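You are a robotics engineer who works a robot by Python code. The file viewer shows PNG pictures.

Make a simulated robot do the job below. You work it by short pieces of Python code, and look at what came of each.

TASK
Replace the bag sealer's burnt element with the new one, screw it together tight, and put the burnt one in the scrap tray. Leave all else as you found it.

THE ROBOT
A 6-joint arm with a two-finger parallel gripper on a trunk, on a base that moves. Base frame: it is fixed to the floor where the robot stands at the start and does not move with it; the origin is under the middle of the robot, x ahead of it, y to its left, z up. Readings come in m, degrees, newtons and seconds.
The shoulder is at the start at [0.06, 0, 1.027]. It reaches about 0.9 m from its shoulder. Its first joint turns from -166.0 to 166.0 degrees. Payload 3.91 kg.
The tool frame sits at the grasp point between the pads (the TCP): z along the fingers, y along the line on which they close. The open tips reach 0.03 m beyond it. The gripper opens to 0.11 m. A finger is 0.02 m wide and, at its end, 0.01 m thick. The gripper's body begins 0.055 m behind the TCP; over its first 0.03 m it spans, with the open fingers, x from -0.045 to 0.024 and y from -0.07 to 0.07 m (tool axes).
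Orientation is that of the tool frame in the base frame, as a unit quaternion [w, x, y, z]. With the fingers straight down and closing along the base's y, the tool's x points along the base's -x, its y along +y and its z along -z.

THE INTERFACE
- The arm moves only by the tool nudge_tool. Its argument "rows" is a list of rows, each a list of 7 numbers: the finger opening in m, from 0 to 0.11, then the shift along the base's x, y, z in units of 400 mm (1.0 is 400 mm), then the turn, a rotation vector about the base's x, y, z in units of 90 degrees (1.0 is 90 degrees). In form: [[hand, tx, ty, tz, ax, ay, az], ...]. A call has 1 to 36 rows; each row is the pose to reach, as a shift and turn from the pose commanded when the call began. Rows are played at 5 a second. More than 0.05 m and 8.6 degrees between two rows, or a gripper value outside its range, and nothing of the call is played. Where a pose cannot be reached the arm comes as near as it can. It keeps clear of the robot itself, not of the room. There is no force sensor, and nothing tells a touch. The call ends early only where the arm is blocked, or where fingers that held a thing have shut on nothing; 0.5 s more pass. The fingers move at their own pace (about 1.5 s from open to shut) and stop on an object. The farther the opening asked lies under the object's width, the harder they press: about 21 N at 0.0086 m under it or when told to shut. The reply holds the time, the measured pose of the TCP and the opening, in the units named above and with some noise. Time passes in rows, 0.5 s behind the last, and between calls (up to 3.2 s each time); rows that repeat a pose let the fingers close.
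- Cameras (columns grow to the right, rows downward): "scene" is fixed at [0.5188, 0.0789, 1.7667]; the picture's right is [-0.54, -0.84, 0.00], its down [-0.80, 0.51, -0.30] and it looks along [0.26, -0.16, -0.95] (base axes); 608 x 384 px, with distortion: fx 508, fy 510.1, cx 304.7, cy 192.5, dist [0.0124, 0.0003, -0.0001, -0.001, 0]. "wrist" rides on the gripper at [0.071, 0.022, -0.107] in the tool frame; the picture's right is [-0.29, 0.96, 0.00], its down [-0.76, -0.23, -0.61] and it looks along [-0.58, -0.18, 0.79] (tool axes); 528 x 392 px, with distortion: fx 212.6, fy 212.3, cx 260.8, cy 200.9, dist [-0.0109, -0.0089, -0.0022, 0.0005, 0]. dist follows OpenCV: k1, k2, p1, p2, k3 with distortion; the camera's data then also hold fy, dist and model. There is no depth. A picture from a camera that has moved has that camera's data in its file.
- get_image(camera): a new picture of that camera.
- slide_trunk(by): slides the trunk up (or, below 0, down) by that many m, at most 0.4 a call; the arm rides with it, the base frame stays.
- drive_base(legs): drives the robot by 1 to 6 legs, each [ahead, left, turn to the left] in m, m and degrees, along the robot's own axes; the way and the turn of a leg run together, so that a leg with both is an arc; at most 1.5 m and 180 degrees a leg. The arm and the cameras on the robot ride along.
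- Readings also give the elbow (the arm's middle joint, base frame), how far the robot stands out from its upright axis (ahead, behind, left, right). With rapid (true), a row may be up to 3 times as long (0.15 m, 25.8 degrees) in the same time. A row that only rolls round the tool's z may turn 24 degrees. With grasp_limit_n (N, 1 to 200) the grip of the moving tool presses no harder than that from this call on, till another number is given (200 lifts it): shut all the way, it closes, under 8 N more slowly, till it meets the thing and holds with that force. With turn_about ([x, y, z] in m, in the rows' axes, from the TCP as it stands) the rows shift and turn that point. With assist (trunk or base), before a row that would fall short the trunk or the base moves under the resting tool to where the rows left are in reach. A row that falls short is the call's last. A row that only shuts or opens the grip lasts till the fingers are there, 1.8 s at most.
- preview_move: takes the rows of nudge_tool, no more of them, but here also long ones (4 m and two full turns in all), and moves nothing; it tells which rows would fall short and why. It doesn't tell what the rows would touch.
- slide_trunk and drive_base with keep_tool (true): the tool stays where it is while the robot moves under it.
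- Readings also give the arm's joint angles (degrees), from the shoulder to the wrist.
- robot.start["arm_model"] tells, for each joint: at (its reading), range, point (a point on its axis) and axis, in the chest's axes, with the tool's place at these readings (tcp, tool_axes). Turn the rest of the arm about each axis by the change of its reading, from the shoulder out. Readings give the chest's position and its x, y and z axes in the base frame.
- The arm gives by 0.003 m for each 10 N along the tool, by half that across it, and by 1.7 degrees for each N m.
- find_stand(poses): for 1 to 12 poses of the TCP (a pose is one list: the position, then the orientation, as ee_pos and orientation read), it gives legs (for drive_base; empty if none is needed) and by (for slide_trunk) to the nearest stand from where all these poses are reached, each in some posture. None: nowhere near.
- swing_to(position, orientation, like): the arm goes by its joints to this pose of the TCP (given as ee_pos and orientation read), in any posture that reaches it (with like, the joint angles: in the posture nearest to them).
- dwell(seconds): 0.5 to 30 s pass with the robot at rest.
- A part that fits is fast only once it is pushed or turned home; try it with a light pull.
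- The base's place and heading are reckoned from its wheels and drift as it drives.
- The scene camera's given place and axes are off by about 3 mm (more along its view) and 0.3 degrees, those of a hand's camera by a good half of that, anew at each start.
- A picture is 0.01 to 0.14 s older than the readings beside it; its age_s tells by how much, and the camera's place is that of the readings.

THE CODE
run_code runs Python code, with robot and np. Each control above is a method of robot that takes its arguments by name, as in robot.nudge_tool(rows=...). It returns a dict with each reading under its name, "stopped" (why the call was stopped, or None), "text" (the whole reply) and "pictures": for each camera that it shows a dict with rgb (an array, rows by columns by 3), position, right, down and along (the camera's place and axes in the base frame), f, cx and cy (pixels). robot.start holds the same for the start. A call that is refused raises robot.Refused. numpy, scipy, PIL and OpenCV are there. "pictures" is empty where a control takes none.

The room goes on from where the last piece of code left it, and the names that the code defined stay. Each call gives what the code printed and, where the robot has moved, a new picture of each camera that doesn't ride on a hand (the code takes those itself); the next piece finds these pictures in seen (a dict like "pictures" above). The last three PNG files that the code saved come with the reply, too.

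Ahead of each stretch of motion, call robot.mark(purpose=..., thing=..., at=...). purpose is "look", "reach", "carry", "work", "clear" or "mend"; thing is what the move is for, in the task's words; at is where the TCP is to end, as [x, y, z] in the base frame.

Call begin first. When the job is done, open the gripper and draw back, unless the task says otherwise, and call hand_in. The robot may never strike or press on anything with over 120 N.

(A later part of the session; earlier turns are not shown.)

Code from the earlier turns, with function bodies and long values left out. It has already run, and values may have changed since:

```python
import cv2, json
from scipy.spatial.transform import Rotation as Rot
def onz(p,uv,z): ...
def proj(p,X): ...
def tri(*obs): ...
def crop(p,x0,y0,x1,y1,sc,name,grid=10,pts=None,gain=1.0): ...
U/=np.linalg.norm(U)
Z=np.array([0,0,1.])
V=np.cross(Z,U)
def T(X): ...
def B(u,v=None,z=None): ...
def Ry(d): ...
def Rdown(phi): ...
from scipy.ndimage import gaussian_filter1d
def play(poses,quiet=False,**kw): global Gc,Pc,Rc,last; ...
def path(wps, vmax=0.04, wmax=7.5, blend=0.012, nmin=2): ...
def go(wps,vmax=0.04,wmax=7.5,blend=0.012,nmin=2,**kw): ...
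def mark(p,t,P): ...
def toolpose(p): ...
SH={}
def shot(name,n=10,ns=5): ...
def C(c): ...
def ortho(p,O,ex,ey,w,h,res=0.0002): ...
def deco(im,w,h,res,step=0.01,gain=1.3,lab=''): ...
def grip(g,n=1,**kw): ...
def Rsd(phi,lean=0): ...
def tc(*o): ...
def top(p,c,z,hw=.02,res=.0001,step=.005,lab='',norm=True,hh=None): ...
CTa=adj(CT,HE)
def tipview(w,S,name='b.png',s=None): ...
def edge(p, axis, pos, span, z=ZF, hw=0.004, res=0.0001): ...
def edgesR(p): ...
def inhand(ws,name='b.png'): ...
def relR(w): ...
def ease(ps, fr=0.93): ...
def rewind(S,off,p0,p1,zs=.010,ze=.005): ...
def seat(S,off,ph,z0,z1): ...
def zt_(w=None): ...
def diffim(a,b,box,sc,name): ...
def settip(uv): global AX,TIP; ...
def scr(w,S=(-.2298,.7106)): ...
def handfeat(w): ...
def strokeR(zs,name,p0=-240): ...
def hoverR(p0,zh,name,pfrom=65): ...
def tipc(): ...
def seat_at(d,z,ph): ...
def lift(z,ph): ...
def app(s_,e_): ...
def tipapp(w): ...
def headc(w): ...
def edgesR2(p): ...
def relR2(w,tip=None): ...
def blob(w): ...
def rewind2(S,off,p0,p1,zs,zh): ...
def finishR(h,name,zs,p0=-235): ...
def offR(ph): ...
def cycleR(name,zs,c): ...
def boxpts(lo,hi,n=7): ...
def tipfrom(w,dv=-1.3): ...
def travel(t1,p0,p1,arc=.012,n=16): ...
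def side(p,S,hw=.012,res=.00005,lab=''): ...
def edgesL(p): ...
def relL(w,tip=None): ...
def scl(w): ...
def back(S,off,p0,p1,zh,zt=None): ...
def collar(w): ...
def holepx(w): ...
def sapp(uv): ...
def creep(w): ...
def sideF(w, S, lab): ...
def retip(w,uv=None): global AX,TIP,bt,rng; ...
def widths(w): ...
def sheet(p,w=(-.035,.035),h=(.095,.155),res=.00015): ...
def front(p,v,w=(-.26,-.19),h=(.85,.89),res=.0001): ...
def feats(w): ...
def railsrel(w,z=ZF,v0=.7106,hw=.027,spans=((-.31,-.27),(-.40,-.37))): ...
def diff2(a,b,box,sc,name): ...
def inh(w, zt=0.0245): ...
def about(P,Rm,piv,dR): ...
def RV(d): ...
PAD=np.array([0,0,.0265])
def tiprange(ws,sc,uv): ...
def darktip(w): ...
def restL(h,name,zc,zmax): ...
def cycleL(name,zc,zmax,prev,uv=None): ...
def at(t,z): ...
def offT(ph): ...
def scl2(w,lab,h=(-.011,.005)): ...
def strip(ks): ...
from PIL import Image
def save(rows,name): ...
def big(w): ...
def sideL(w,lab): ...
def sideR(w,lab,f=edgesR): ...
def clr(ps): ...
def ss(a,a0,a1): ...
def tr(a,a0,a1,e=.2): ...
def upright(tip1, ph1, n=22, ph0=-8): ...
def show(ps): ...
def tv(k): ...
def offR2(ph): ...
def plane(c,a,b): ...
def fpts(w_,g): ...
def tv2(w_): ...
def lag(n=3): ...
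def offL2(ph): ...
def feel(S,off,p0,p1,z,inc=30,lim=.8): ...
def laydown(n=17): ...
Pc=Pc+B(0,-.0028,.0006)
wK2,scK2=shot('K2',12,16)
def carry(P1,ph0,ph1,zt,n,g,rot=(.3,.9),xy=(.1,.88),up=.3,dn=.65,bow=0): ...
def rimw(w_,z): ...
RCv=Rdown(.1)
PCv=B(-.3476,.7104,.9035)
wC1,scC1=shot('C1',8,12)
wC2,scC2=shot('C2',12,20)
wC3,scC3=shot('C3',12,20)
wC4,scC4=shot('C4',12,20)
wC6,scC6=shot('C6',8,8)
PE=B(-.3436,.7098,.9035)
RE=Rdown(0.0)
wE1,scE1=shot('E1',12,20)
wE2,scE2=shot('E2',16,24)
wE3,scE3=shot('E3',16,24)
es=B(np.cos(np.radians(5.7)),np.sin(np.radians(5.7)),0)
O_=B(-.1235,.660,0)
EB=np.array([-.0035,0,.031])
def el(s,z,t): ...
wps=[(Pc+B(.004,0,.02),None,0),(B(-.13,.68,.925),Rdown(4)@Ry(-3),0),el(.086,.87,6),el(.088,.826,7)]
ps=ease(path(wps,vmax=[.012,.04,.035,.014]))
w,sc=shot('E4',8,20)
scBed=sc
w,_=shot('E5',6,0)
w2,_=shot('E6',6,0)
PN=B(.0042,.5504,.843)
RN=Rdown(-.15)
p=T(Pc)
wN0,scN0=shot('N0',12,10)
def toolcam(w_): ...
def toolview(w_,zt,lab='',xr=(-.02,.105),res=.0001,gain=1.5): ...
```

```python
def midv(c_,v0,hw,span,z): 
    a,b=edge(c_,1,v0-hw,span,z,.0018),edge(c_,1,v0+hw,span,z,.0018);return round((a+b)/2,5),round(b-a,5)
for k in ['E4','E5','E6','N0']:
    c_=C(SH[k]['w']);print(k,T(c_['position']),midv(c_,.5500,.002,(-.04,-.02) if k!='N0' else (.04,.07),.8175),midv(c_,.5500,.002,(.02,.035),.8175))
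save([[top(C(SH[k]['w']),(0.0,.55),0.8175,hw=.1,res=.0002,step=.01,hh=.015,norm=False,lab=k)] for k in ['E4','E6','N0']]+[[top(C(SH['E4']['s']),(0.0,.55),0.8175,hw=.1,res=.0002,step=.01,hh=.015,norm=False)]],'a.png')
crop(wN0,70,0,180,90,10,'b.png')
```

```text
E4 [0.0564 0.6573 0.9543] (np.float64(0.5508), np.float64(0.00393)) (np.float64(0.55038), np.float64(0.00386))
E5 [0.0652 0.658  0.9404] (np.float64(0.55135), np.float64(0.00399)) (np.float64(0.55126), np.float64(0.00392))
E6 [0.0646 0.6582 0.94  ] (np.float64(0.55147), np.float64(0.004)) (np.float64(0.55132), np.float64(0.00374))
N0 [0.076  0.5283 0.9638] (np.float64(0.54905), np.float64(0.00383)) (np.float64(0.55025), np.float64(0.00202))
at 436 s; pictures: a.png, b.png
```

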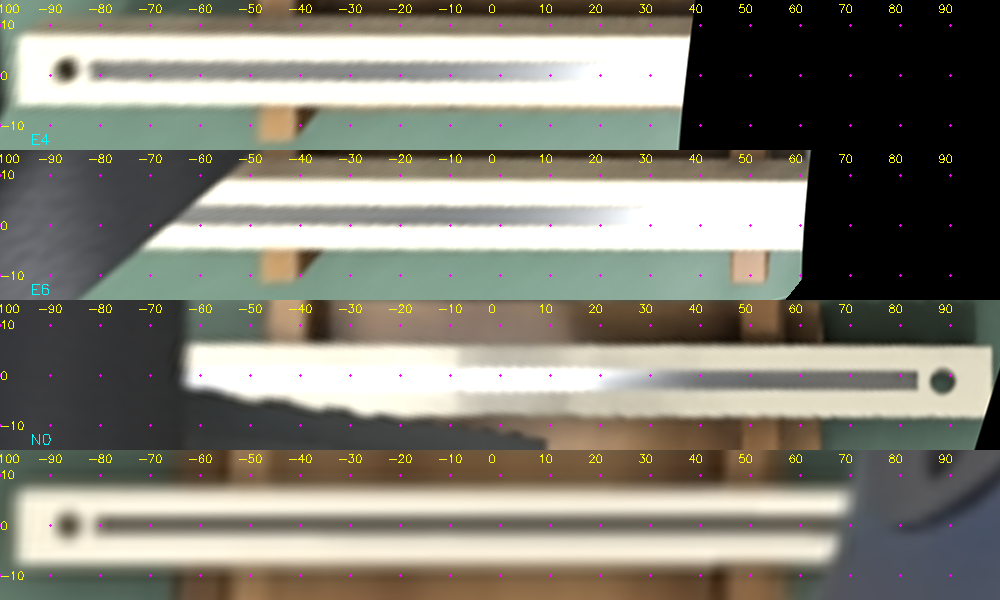

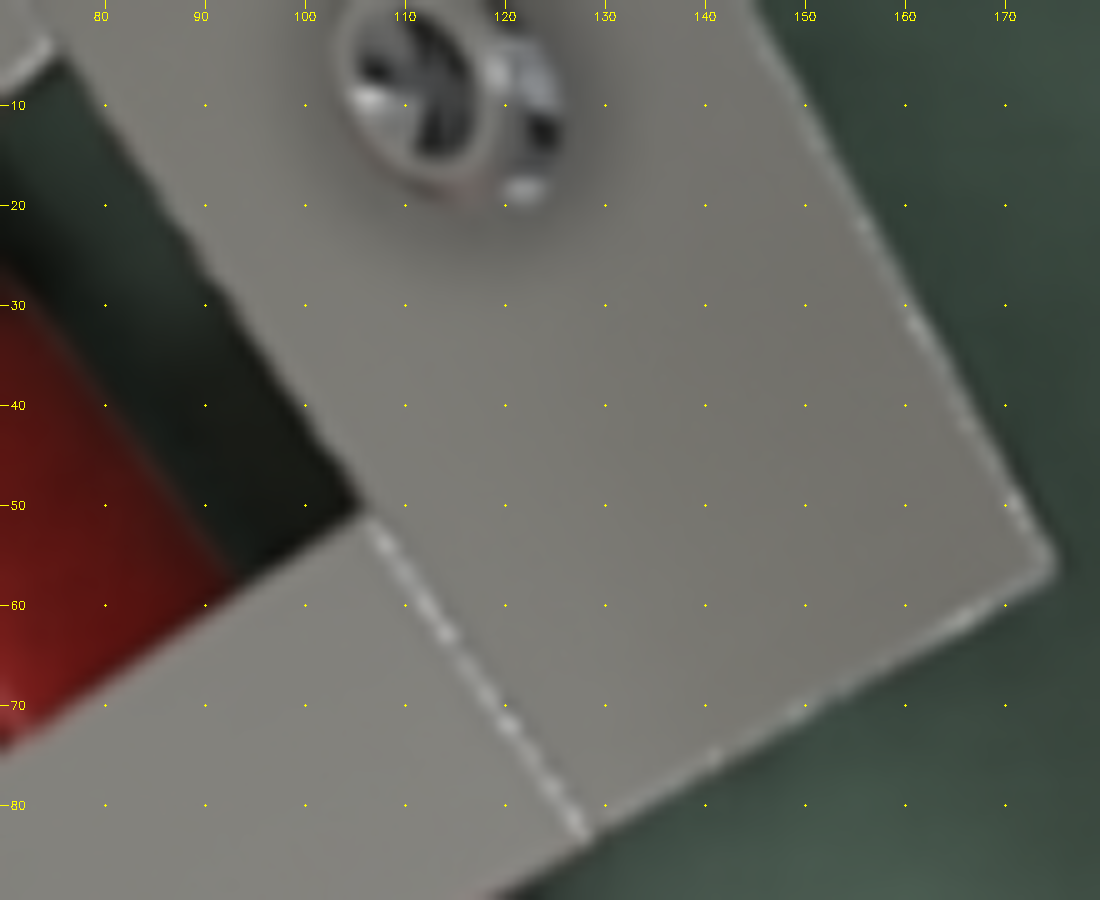

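```python
PN=B(.0060,.5498,.8424)
go([(PN,RN,.025)],vmax=.007)
wN1,_=shot('N1',10,0)
grip(0)
wN2,scN2=shot('N2',12,8)
save([[toolview(wE2,.0263,'E2',gain=2.5)],[toolview(wN1,.0263,'N1',gain=1.1)],[toolview(wN2,.0263,'N2',gain=1.1)]],'a.png')
def cz(w_,g): return cv2.resize(np.clip(w_['rgb'][130:215,225:305]*g,0,255).astype(np.uint8),None,fx=7,fy=7,interpolation=cv2.INTER_CUBIC)
save([[cz(SH['E4']['w'],2),cz(wN2,1.3)]],'b.png')
```

```text
t 436.8 tcp [0.0051 0.5501 0.8436] err mm [-0.9  0.3  1.2] rot [0.01 0.26 0.16] g 0.0251 q [64.1, 47.9, 0.0, 101.4, 0.4, 30.9, -121.8] chest 1.0869 
N1 cam-tcp [0.0054 0.5504 0.8438] err [-0.62  0.59  1.39] rot [-0.02  0.24  0.07]
 t 437.6 tcp [0.0058 0.5502 0.8429] err mm [-0.2  0.4  0.5] rot [0.01 0.26 0.16] g 0.0129 q [64.2, 47.9, 0.0, 101.4, 0.5, 30.8, -122.0] chest 1.0869 
N2 cam-tcp [0.0057 0.5502 0.8425] err [-0.27  0.41  0.12] rot [0.07 0.32 0.14]
at 438 s; pictures: scene, a.png, b.png
```

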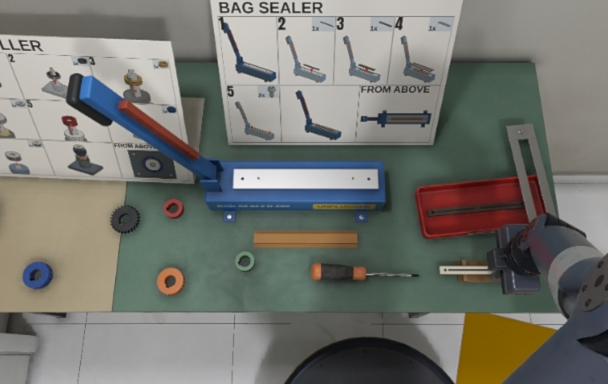

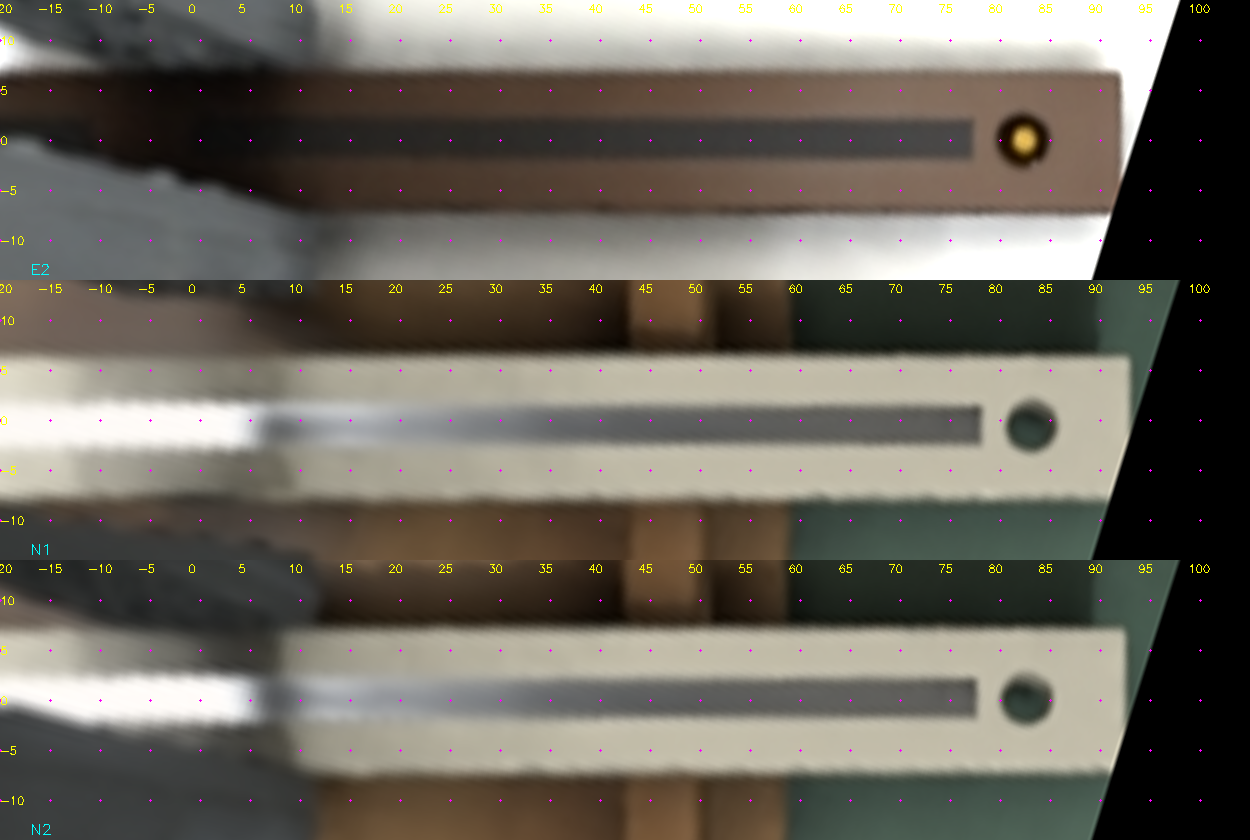

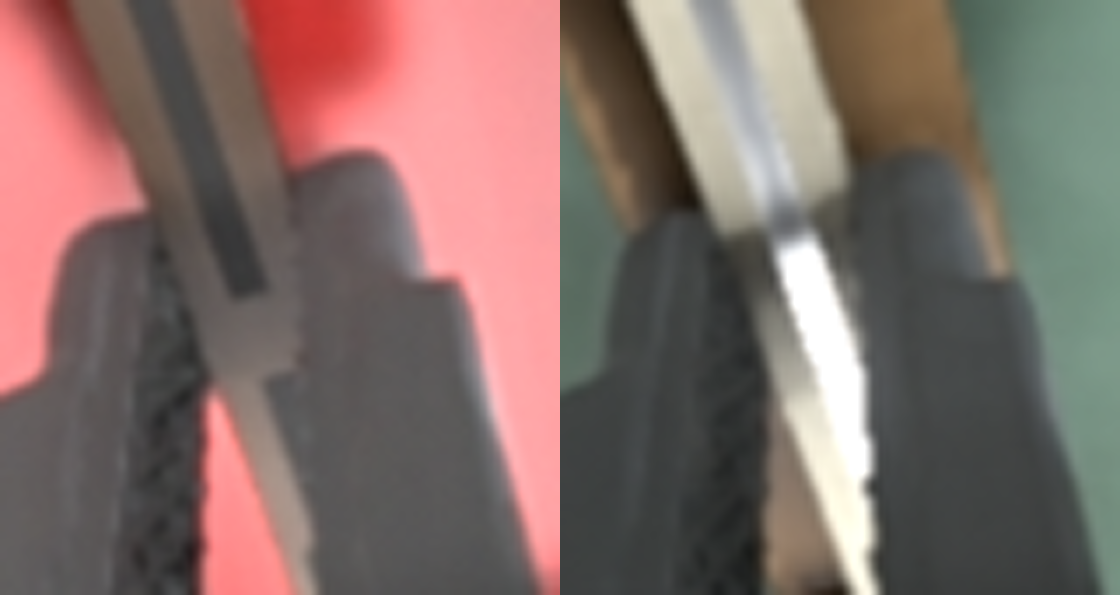

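```python
PEh=PE+B(-.0002,0,.009)
mark('carry','new element',PE)
play(ease(path([(B(.004,.5495,.865),None,0),(B(-.05,.565,.925),None,0),(B(-.325,.703,.938),RE,0),(PEh+Z*.014,None,0),(PEh,None,0)],vmax=[.012,.03,.04,.018,.007])))
wN3,scN3=shot('N3',16,24)
save([[toolview(wE3,.0263,'E3',gain=2.5)],[toolview(wN3,.0263,'N3',gain=1.1)]],'a.png')
diffim(wE3,wN3,(0,0,528,260),2,'d.png')
diffim(scE3,scN3,(225,150,320,200),9,'d2.png')
```

```text
t 442.3 tcp [-0.3431  0.7101  0.9146] err mm [0.7 0.3 2.1] rot [0.11 0.2  0.01] g 0.0129 q [16.7, 50.6, 0.0, 75.4, 0.3, 53.9, -74.2] chest 1.0864 
N3 cam-tcp [-0.344   0.7101  0.9135] err [-0.17  0.26  0.98] rot [-0.07  0.17 -0.13]
at 442 s; pictures: scene, a.png, d.png, d2.png
```

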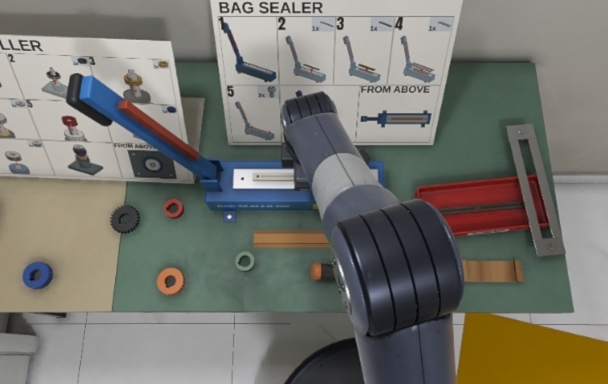

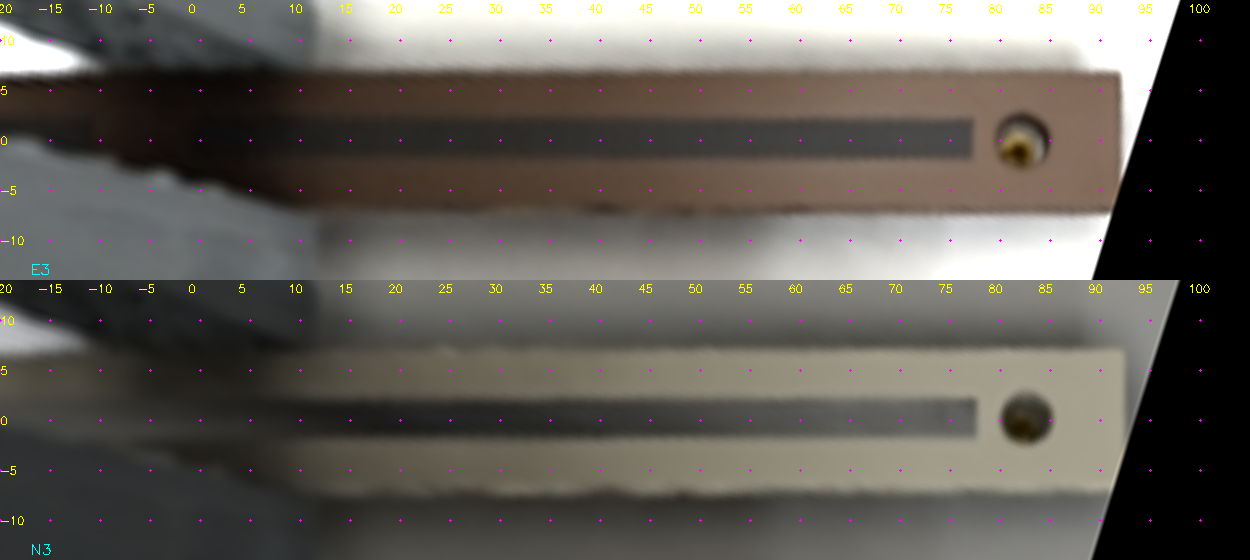

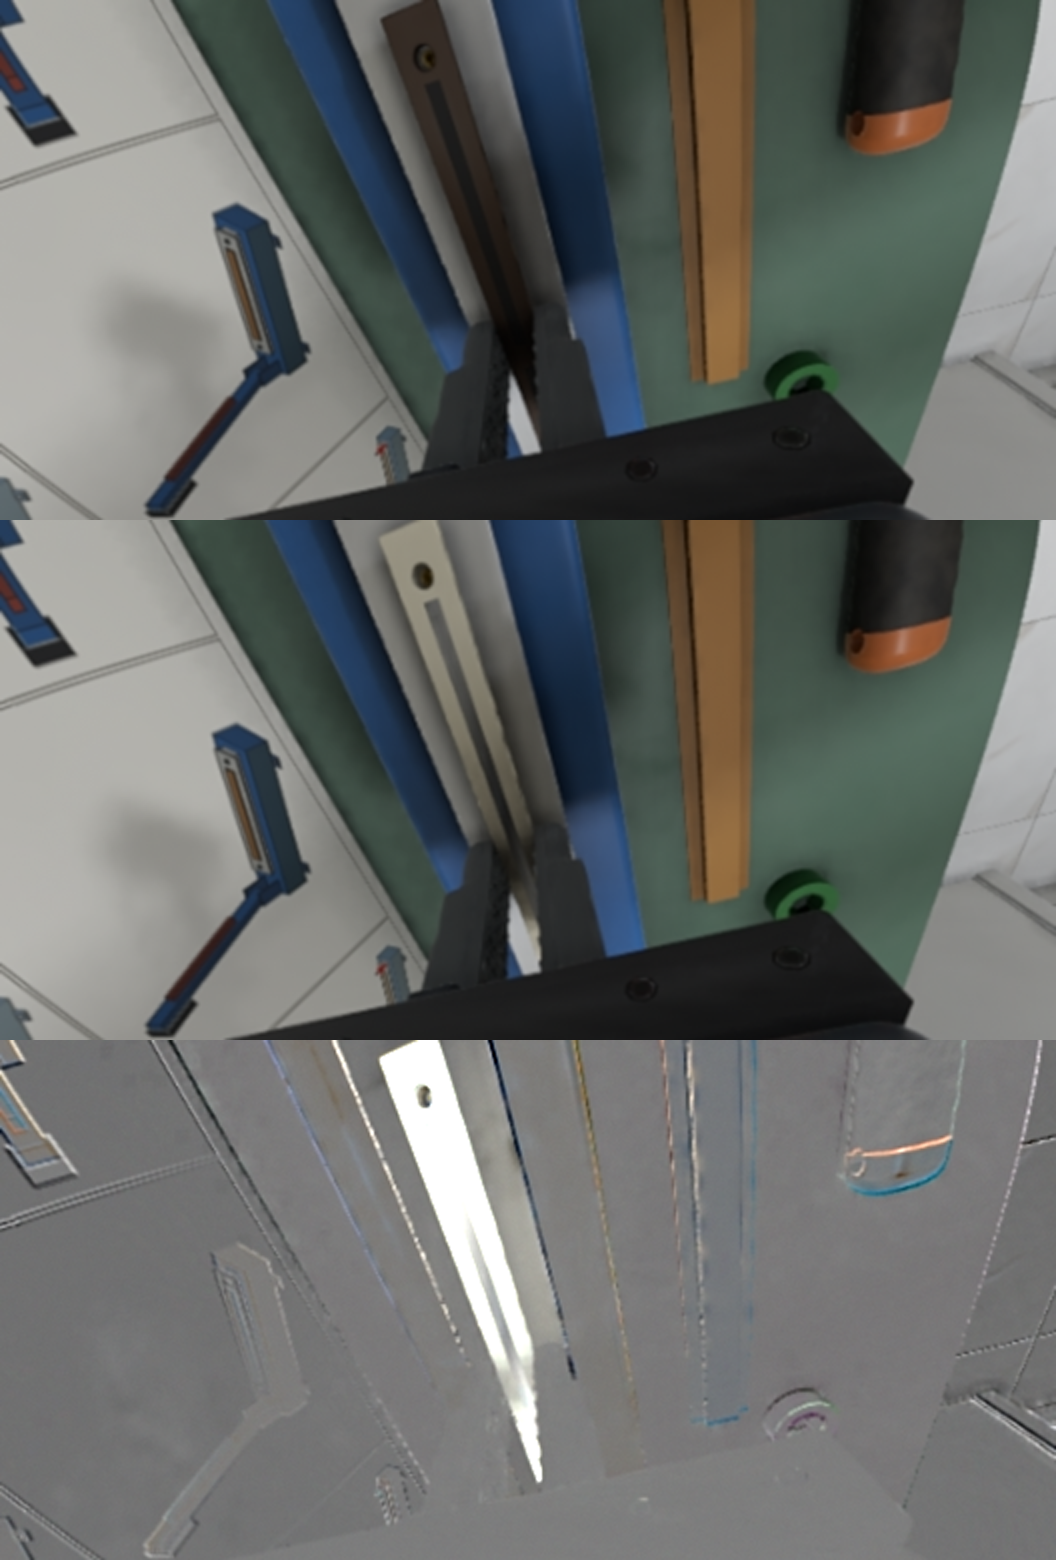

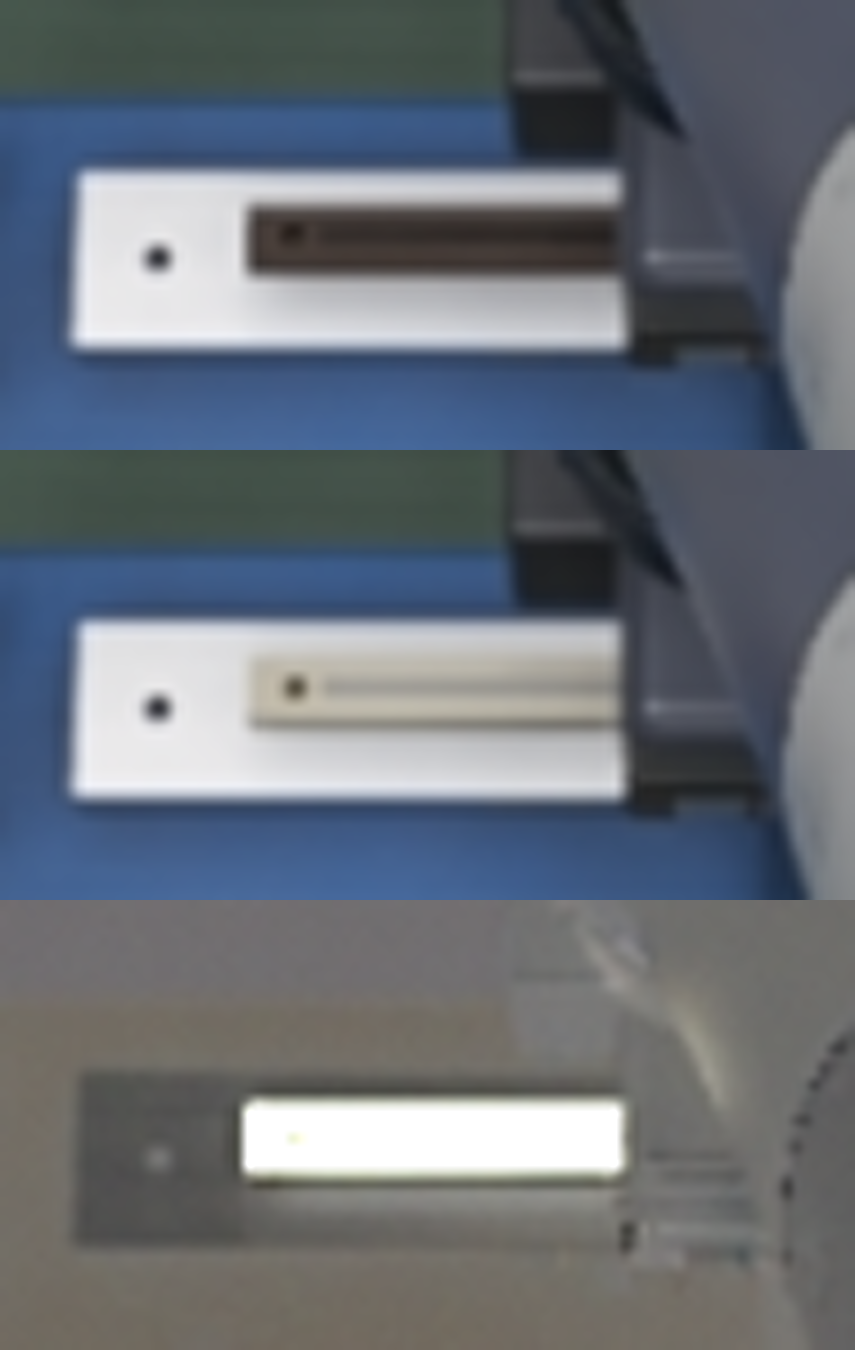

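```python
def cen(p,uv,r=2,ch=None):
    x0,y0=int(round(uv[0])),int(round(uv[1]));g=p['rgb'][y0-r:y0+r+1,x0-r:x0+r+1];g=g.mean(2) if ch is None else g[...,ch]
    wt=np.clip(np.percentile(g,60)-g,0,None);ys,xs=np.mgrid[y0-r:y0+r+1,x0-r:x0+r+1];return np.array([(wt*xs).sum(),(wt*ys).sum()])/wt.sum()
cb=C(scBed)
for nm,u in [('holeL',-.4655),('pinL',-.4358),('pinR',-.2598),('holeR',-.2305)]:
    z=.8727 if nm[0]=='h' else .875
    uv=cen(scBed,proj(cb,B(u,.7104,z))[0],3,2);print(nm,uv,T(onz(cb,uv,z)))
uv=cen(scN3,(257.3,175.8));print(uv,T(onz(C(scN3),uv,.8865)))
def tedge(w_,y,xs,zt,hw=.002):
    im=ortho(toolcam(w_),np.array([0,0,zt]),np.array([0,-1.,0]),np.array([1.,0,0]),(y-hw,y+hw),xs,.00005).mean(0)
    g=np.linalg.norm(np.gradient(gaussian_filter1d(im,3,axis=0),axis=0),axis=1);i=g.argmax();wt=np.clip(g-.6*g[i],0,None);wt[np.abs(np.arange(len(g))-i)>20]=0
    return y-hw+.00005*(wt*np.arange(len(g))).sum()/wt.sum()
def tmid(w_,hw,xs,zt,s=.002): 
    a,b=tedge(w_,-hw,xs,zt,s),tedge(w_,hw,xs,zt,s);return round((a+b)*500,2),round((b-a)*1000,2)
for nm,w_,dz in [('E2',wE2,0),('E3',wE3,.0093),('N3',wN3,.0093)]:
    print(nm,'el',[tmid(w_,.007,xs,.0263) for xs in((.015,.035),(.07,.088))],'bed',[tmid(w_,.0192,xs,.0316+dz) for xs in((.015,.035),(.07,.085))])
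```

```text
holeL [242.0386 178.1658] [-0.4656  0.7103  0.8727]
pinL [257.9736 177.7182] [-0.4357  0.7104  0.875 ]
pinR [352.6467 177.8683] [-0.2595  0.7104  0.875 ]
holeR [368.3327 178.4788] [-0.2301  0.7101  0.8727]
[257.3136 175.9383] [-0.4359  0.7098  0.8865]
E2 el [(np.float64(-0.14), np.float64(14.39)), (np.float64(-0.23), np.float64(14.55))] bed [(np.float64(0.08), np.float64(38.32)), (np.float64(0.01), np.float64(38.06))]
E3 el [(np.float64(-0.03), np.float64(14.16)), (np.float64(-0.19), np.float64(14.57))] bed [(np.float64(0.37), np.float64(38.46)), (np.float64(0.32), np.float64(38.25))]
N3 el [(np.float64(-0.15), np.float64(14.48)), (np.float64(0.01), np.float64(14.21))] bed [(np.float64(0.63), np.float64(38.38)), (np.float64(0.7), np.float64(38.25))]
at 442 s; pictures: none, as the robot has not moved
```

```python
PEs=PE+B(-.0002,.0005,0)
mark('work','new element',PEs)
play([(PEs+Z*z,RE,0) for z in (.008,.0062,.0042,.002,0,-.002,-.004)])
wN4,scN4=shot('N4',16,24)
save([[toolview(wE2,.0263,'E2',gain=2.5)],[toolview(wN4,.0263,'N4',gain=1.3)]],'a.png')
diffim(wE2,wN4,(0,0,528,260),1,'d.png')
diffim(scE2,scN4,(225,150,320,200),7,'d2.png')
for nm,w_,dz in [('E2',wE2,0),('N4',wN4,0)]:
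    print(nm,'el',[tmid(w_,.007,xs,.0263) for xs in((.015,.035),(.07,.088))],'bed',[tmid(w_,.0192,xs,.0316+dz) for xs in((.015,.035),(.07,.085))])
uv=cen(scN4,(257.8,177.2));print(uv,T(onz(C(scN4),uv,.8772)))
```

```text
t 444.0 tcp [-0.3445  0.711   0.9042] err mm [-0.7  0.7  4.7] rot [0.17 0.3  0.01] g 0.0129 q [16.8, 51.6, 0.0, 75.3, 0.4, 52.9, -74.3] chest 1.0859 
N4 cam-tcp [-0.3435  0.7108  0.9055] err [0.25 0.54 5.96] rot [0.07 0.34 0.05]
E2 el [(np.float64(-0.14), np.float64(14.39)), (np.float64(-0.23), np.float64(14.55))] bed [(np.float64(0.08), np.float64(38.32)), (np.float64(0.01), np.float64(38.06))]
N4 el [(np.float64(0.13), np.float64(13.93)), (np.float64(0.12), np.float64(13.92))] bed [(np.float64(-0.39), np.float64(38.05)), (np.float64(-0.27), np.float64(37.78))]
[257.9597 177.0297] [-0.4356  0.711   0.8772]
at 444 s; pictures: scene, a.png, d.png, d2.png
```

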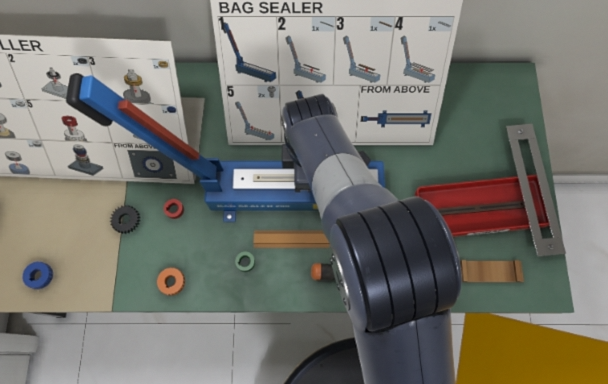

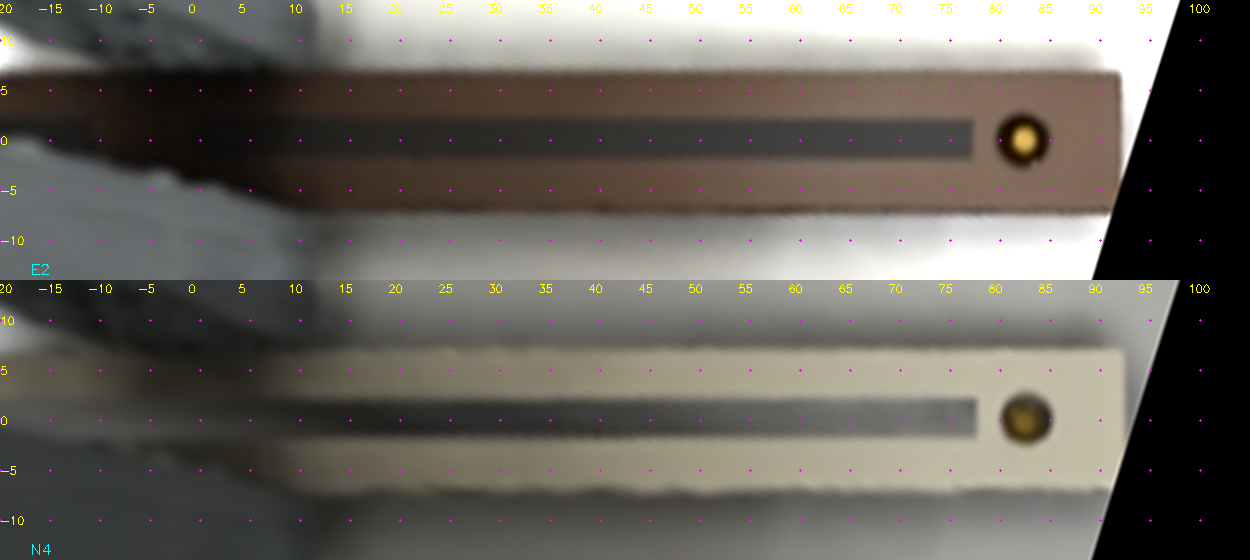

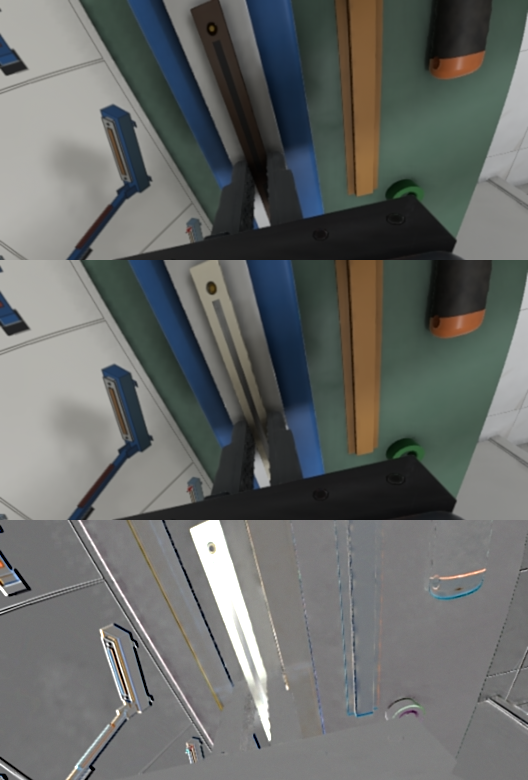

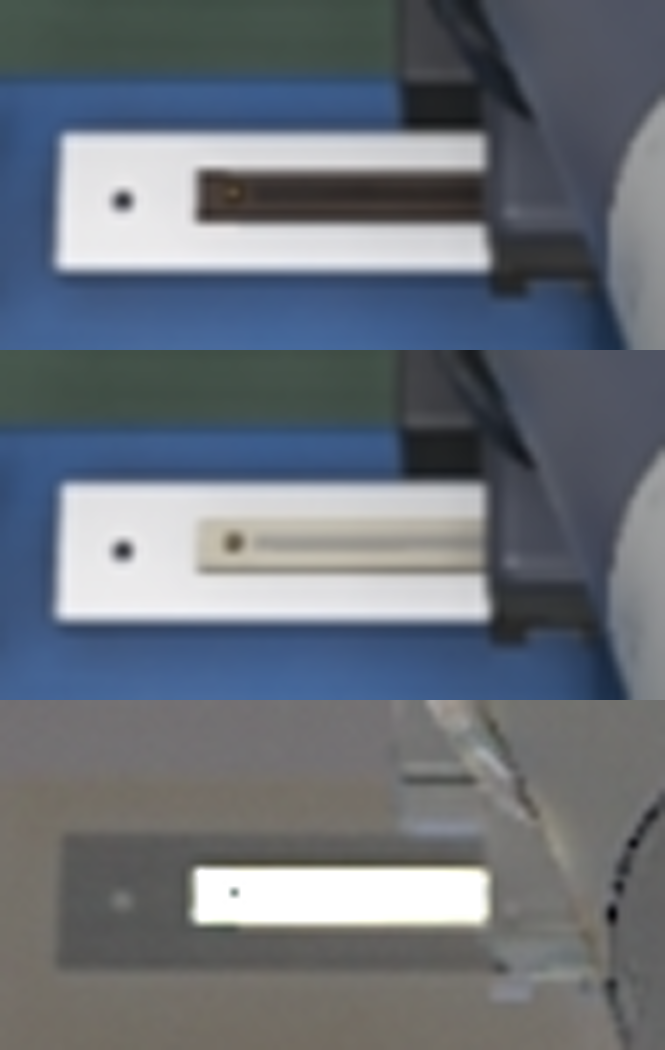

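```python
from scipy.optimize import least_squares
from scipy.ndimage import gaussian_filter, map_coordinates
# sheet plane from two views
cA,cS=C(wE2),C(scBed)
def rays(c_,uv):
    K=np.array([[c_['f'],0,c_['cx']],[0,c_['fy'],c_['cy']],[0,0,1]]);xy=cv2.undistortPoints(np.asarray(uv,float).reshape(-1,1,2),K,np.array(c_['dist'],float)).reshape(-1,2)
    return np.c_[xy,np.ones(len(xy))]@np.array([c_['right'],c_['down'],c_['along']])
X,e=tri((C(wE3),(76,255)),(cS,(298.5,92)));print(T(X),e)
sheetO=B(0,.808,.80);d_=T(X)-np.array([T(X)[0],.808,.80]);sheetN=B(0,-d_[2],d_[1]);sheetN/=np.linalg.norm(sheetN)
def prep(w_):
    g=np.log(w_['rgb'].astype(float)+8);return gaussian_filter(g,(1.0,1.0,0))-gaussian_filter(g,(4,4,0))
def vo(wa,wb,at=None,cover=False,bed=True,quiet=False):
    ca=C(wa);A,Bm=prep(wa),prep(wb);gm=np.hypot(*np.gradient(A.sum(2)))+np.hypot(*np.gradient(A[...,2]-A[...,1]))*2
    ys,xs=np.nonzero(gm>.05);ok=(ys>6)&(xs>6)&(xs<470)&(ys<250-(xs-110)*.215);uv=np.c_[xs,ys][ok].astype(float);d=rays(ca,uv);o=ca['position']
    def hit(z): return o+d*((z-o[2])/d[:,2])[:,None]
    Xs=o+d*(((sheetO-o)@sheetN)/(d@sheetN))[:,None];Xb=hit(.8727);Xt=hit(.858);Xg=hit(.808)
    fing=(uv[:,1]>135)&(uv[:,0]>165)&(uv[:,0]<372)
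    m1=(Xg@V>.812)&~fing;m2=(np.abs(np.abs(Xb@V-.7104)-.0192)<.002)&~fing&bed;m3=(np.abs(np.abs(Xt@V-.7104)-.042)<.003)&~fing
    m4=((Xg@V<.59)&(Xg@V>.465)&((Xg@U<-.42)|(Xg@V<.49))|(cover&(Xg@V<.635)&(Xg@V>.49)))&~fing
    X=np.r_[Xs[m1],Xb[m2],Xt[m3],Xg[m4]];uv=np.r_[uv[m1],uv[m2],uv[m3],uv[m4]].astype(int);ref=A[uv[:,1],uv[:,0]]
    Pa,Ra=toolpose(wa);at=Pa+Ra@PAD if at is None else at
    def res(x):
        Rd=Rot.from_rotvec(x[3:]*.01).as_matrix();q=proj(ca,(X-at-x[:3]*.001)@Rd+at)
        return np.stack([map_coordinates(Bm[...,k],[q[:,1],q[:,0]],order=1,mode='nearest') for k in range(3)],1).ravel()-ref.ravel()
    x0=np.r_[(toolpose(wb)[0]-Pa)*1000,0,0,0];s=least_squares(res,x0,loss='soft_l1',f_scale=.02,diff_step=None,x_scale=1.,jac=lambda x:np.stack([(res(x+h)-res(x-h))/.2 for h in np.eye(6)*.1],1))
    t,r=T(s.x[:3]),np.degrees(T(s.x[3:]*.01))
    if not quiet: print('vo n',len(X),'shift mm',t.round(2),'rot',r.round(2),'rms',round(np.std(s.fun)/np.std(ref),2))
    return t,r
for a_,b_ in [(wE2,wE1),(wE2,wE3),(wE2,wN3),(wE2,wN4)]: vo(a_,b_,cover=True)
vo(wE2,wC2);vo(wC2,wC1);vo(wE2,wK2,bed=False)
```

```text
[-0.3605  0.8671  0.9141] [0.0002, 0.0002]
vo n 19293 shift mm [-0.29  0.01  0.22] rot [0.06 0.07 0.  ] rms 0.07
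vo n 19293 shift mm [-0.26 -0.19  8.72] rot [ 0.03 -0.05 -0.04] rms 0.15
vo n 19293 shift mm [-0.54 -0.4   8.95] rot [ 0.07 -0.   -0.21] rms 0.16
vo n 19293 shift mm [-0.06  0.35  1.08] rot [ 0.15  0.11 -0.18] rms 0.09
vo n 12746 shift mm [-3.75  0.85  1.11] rot [0.12 0.19 0.11] rms 0.26
vo n 13110 shift mm [-0.5   0.16  0.15] rot [-0.    0.03 -0.52] rms 0.15
vo n 10846 shift mm [-4.36  0.14 -3.73] rot [ 0.23  0.11 -0.17] rms 0.16
at 444 s; pictures: none, as the robot has not moved
```

```python
PEs=PE+B(-.0002,.0002,0)
play([(PEs+Z*z,RE,0) for z in (-.006,-.008)])
wN5,_=shot('N5',12,0);vo(wE2,wN5,cover=True)
play([(PEs+Z*z,RE,0) for z in (-.002,.0015,.003)])
wN6,_=shot('N6',12,0);vo(wE2,wN6,cover=True)
for nm,w_ in [('E2',wE2),('E3',wE3),('N4',wN4),('N5',wN5),('N6',wN6)]: print(nm,[tmid(w_,.002,xs,.0263,.0012) for xs in((.02,.04),(.055,.075))])
save([[toolview(w_,.0263,nm,xr=(.07,.098),res=.00007,gain=g) for nm,w_,g in [('E2',wE2,2.5),('N5',wN5,1.5),('N6',wN6,1.5)]]],'a.png')
```

```text
t 444.7 tcp [-0.3445  0.711   0.9042] err mm [-0.7  1.   8.7] rot [0.17 0.3  0.01] g 0.0129 q [16.8, 51.7, 0.0, 75.2, 0.4, 52.9, -74.3] chest 1.0869 
N5 cam-tcp [-0.3436  0.7109  0.9055] err [ 0.19  0.86 10.01] rot [0.16 0.36 0.06]
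vo n 19293 shift mm [-0.08  0.37  1.05] rot [ 0.21  0.12 -0.18] rms 0.11
 t 445.6 tcp [-0.3438  0.7105  0.9062] err mm [-0.   0.5 -0.3] rot [0.01 0.26 0.01] g 0.0129 q [16.8, 51.3, 0.0, 75.5, 0.4, 53.1, -74.4] chest 1.086 
N6 cam-tcp [-0.3435  0.7106  0.9059] err [ 0.28  0.63 -0.64] rot [ 0.    0.28 -0.03]
vo n 19293 shift mm [ 0.35 -0.08  1.74] rot [ 0.03  0.1  -0.18] rms 0.11
E2 [(np.float64(0.2), np.float64(4.09)), (np.float64(0.13), np.float64(4.01))]
E3 [(np.float64(0.27), np.float64(3.99)), (np.float64(0.15), np.float64(4.02))]
N4 [(np.float64(0.16), np.float64(3.9)), (np.float64(0.24), np.float64(3.92))]
N5 [(np.float64(0.16), np.float64(3.89)), (np.float64(0.23), np.float64(3.91))]
N6 [(np.float64(0.18), np.float64(3.9)), (np.float64(0.24), np.float64(3.92))]
at 446 s; pictures: scene, a.png
```

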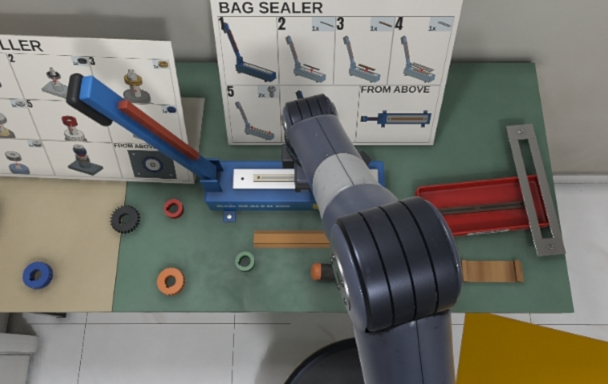

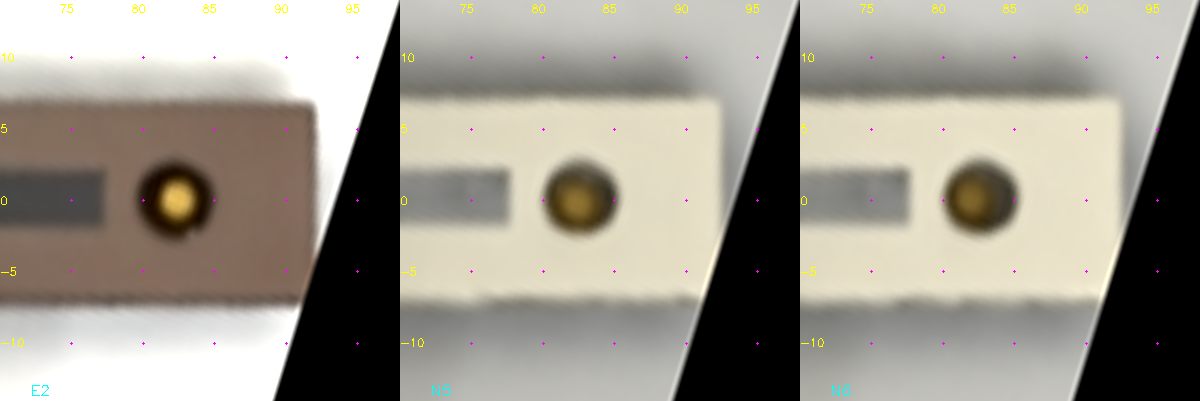

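```python
PEs=PE+B(-.0003,0,0)
play([(PEs+Z*z,RE,0) for z in (.001,-.001)],quiet=True)
mark('clear','new element',PEs+Z*.025)
grip(.028,quiet=True)
wN7,scN7=shot('N7',12,12);vo(wE2,wN7,cover=True)
PCt2=B(-.3476,.612,.8305)
mark('reach','cover',PCt2)
play(ease(path([(B(-.344,.708,.921),None,.028),(B(-.3476,.618,.916),RCv,None),(B(-.3476,.612,.848),None,None),(PCt2,None,None)],vmax=[.012,.03,.028,.008]),.85))
wC7,scC7=shot('C7',12,20)
save([[toolview(w_,.0263,nm,xr=(.07,.098),res=.00007,gain=g) for nm,w_,g in [('E2',wE2,1.5),('N7',wN7,1.5)]],[top(C(scC4),(-.3478,.7106),0.878,hw=.13,res=.00025,step=.01,hh=.025,norm=False)],[top(C(scC7),(-.3478,.7106),0.878,hw=.13,res=.00025,step=.01,hh=.025,norm=True)]],'a.png')
def sidev(w_,lab,g=1.6):
    ww=(-.36,-.29);hh_=(.862,.892);return deco(ortho(C(w_),V*.7034,U,Z,ww,hh_,.0001),ww,hh_,.0001,.005,g,lab)
save([[sidev(wC6,'old',2.5)],[sidev(wC7,'new')]],'b.png')
diffim(wC6,wC7,(0,0,528,310),1,'d.png')
```

```text
N7 cam-tcp [-0.3428  0.7085  0.9045] err [ 1.06 -1.34  2.01] rot [ 0.03  0.24 -0.05]
vo n 19293 shift mm [ 1.1  -0.44 -0.27] rot [ 0.1   0.11 -0.16] rms 0.11
 t 449.6 tcp [-0.3479  0.6124  0.8316] err mm [-0.3  0.4  1.1] rot [ 0.01  0.26 -0.09] g 0.0278 q [12.6, 51.8, 0.0, 95.3, 0.5, 32.7, -70.3] chest 1.0862 
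C7 cam-tcp [-0.3482  0.6121  0.83  ] err [-0.55  0.08 -0.49] rot [-0.04  0.26 -0.17]
at 450 s; pictures: scene, a.png, b.png, d.png
```

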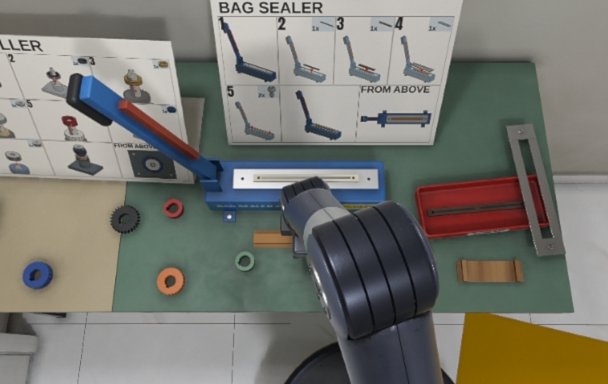

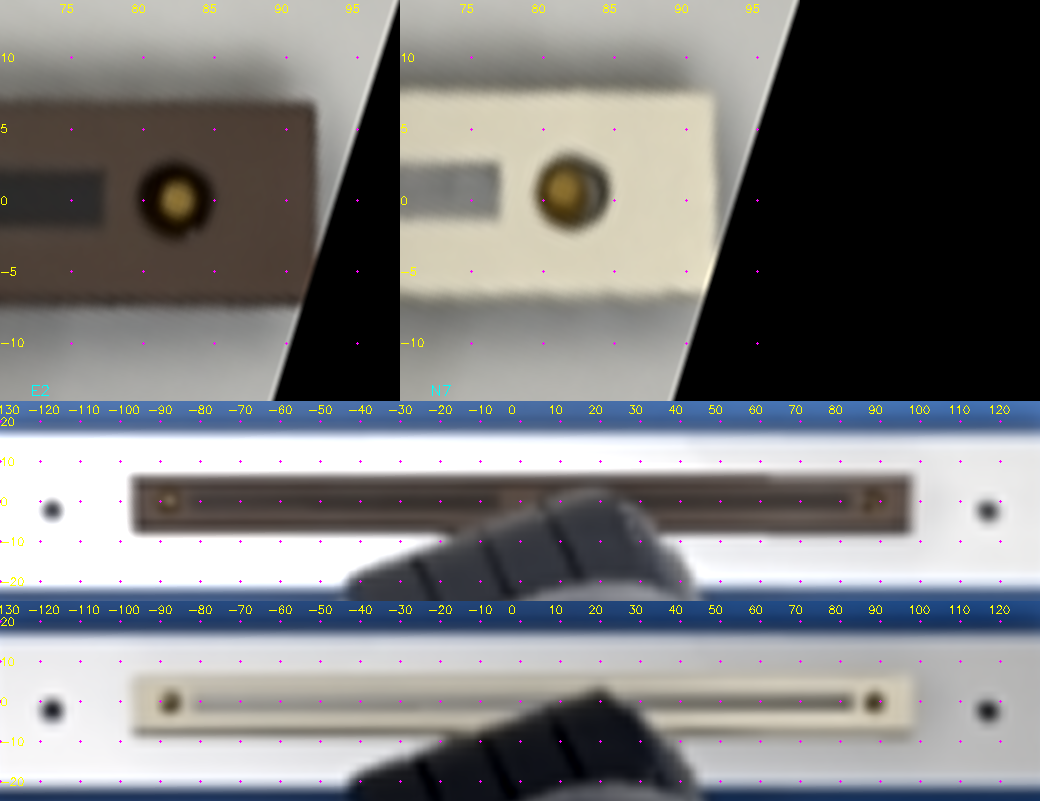

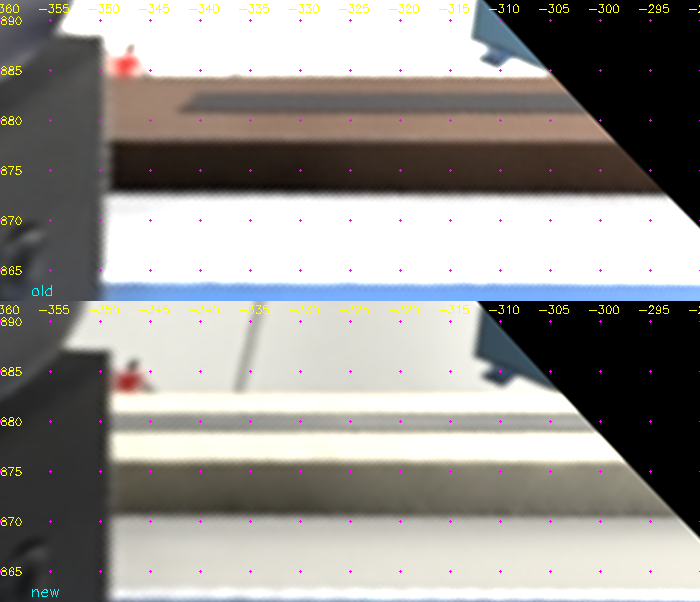

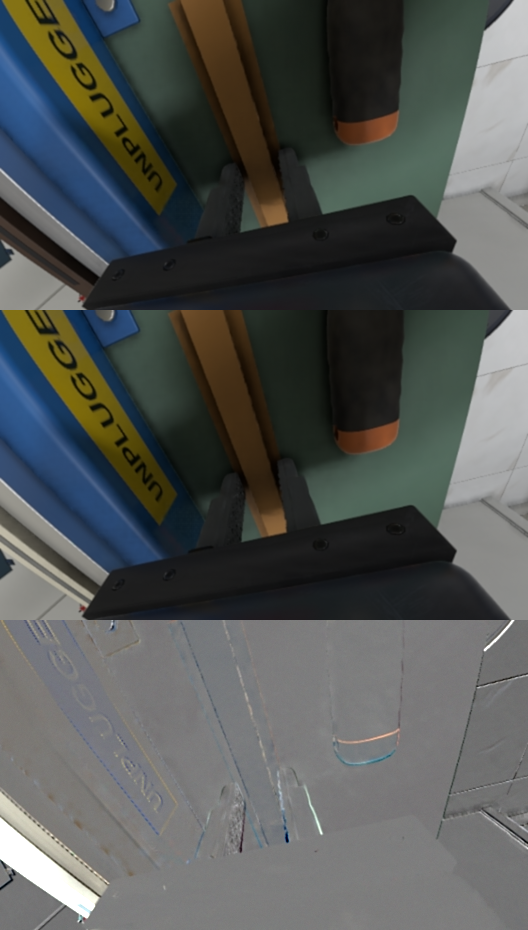

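```python
grip(0)
mark('carry','cover',PCv)
play(ease(path([(B(-.3476,.612,.85),None,0),(B(-.3476,.618,.916),None,0),(B(-.3476,.704,.93),None,0),(PCv+Z*.0125,None,0)],vmax=[.014,.028,.03,.008])))
wC8,scC8=shot('C8',14,20)
vo(wC2,wC3,bed=False);vo(wC2,wC8,bed=False);vo(wC3,wC8,bed=False)
save([[toolview(wC2,.025,'C2',gain=2,xr=(0,.11))],[toolview(wC3,.025,'C3',gain=2,xr=(0,.11))],[toolview(wC8,.025,'C8',gain=2,xr=(0,.11))]],'a.png')
diffim(wC3,wC8,(150,0,330,120),4,'d.png')
diffim(scC3,scC8,(225,150,320,200),7,'d2.png')
for nm,w_ in [('C2',wC2),('C3',wC3),('C8',wC8)]: print(nm,[tmid(w_,.0093,xs,.025,.0015) for xs in((.02,.04),(.065,.085))],[tmid(w_,.0163,xs,.0315,.0012) for xs in((.02,.04),(.065,.085))])
for nm,s_,dz in [('C2',scC2,0),('C3',scC3,.0138),('C8',scC8,.0115)]:
    c_=C(s_);print(nm,round(edge(c_,0,-.4475,(.703,.718),z=.8795+dz),5),round(edge(c_,1,.6943,(-.44,-.40),z=.873+dz,hw=.002),5),round(edge(c_,1,.7017,(-.44,-.40),z=.8795+dz,hw=.002),5))
```

```text
t 450.4 tcp [-0.3478  0.6125  0.8321] err mm [-0.2  0.5  1.6] rot [ 0.11  0.2  -0.09] g 0.018 q [12.6, 51.8, 0.0, 95.3, 0.4, 32.9, -70.3] chest 1.0862 
 t 453.2 tcp [-0.3474  0.7119  0.9164] err mm [0.2 1.5 0.4] rot [ 0.11  0.2  -0.09] g 0.0177 q [16.4, 50.6, 0.0, 74.8, 0.3, 54.5, -73.9] chest 1.0862 
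C8 cam-tcp [-0.3472  0.7113  0.9167] err [0.35 0.88 0.73] rot [-0.05  0.2  -0.16]
vo n 11199 shift mm [-0.09 -1.   14.23] rot [ 0.12 -0.01 -0.05] rms 0.14
vo n 11199 shift mm [ 0.58  0.42 10.63] rot [ 0.12 -0.08 -0.31] rms 0.13
vo n 12958 shift mm [ 0.77  1.33 -3.64] rot [ 0.05 -0.03 -0.23] rms 0.07
C2 [(np.float64(-0.05), np.float64(18.9)), (np.float64(-0.16), np.float64(18.71))] [(np.float64(-0.06), np.float64(33.48)), (np.float64(-0.21), np.float64(33.63))]
C3 [(np.float64(-0.12), np.float64(19.07)), (np.float64(-0.14), np.float64(18.73))] [(np.float64(0.06), np.float64(33.69)), (np.float64(0.02), np.float64(34.03))]
C8 [(np.float64(-0.04), np.float64(19.02)), (np.float64(0.2), np.float64(18.63))] [(np.float64(0.16), np.float64(33.65)), (np.float64(0.21), np.float64(33.85))]
C2 -0.44736 0.69428 0.7026
C3 -0.44766 0.69346 0.70146
C8 -0.44778 0.69442 0.70218
at 453 s; pictures: scene, a.png, d.png, d2.png
```

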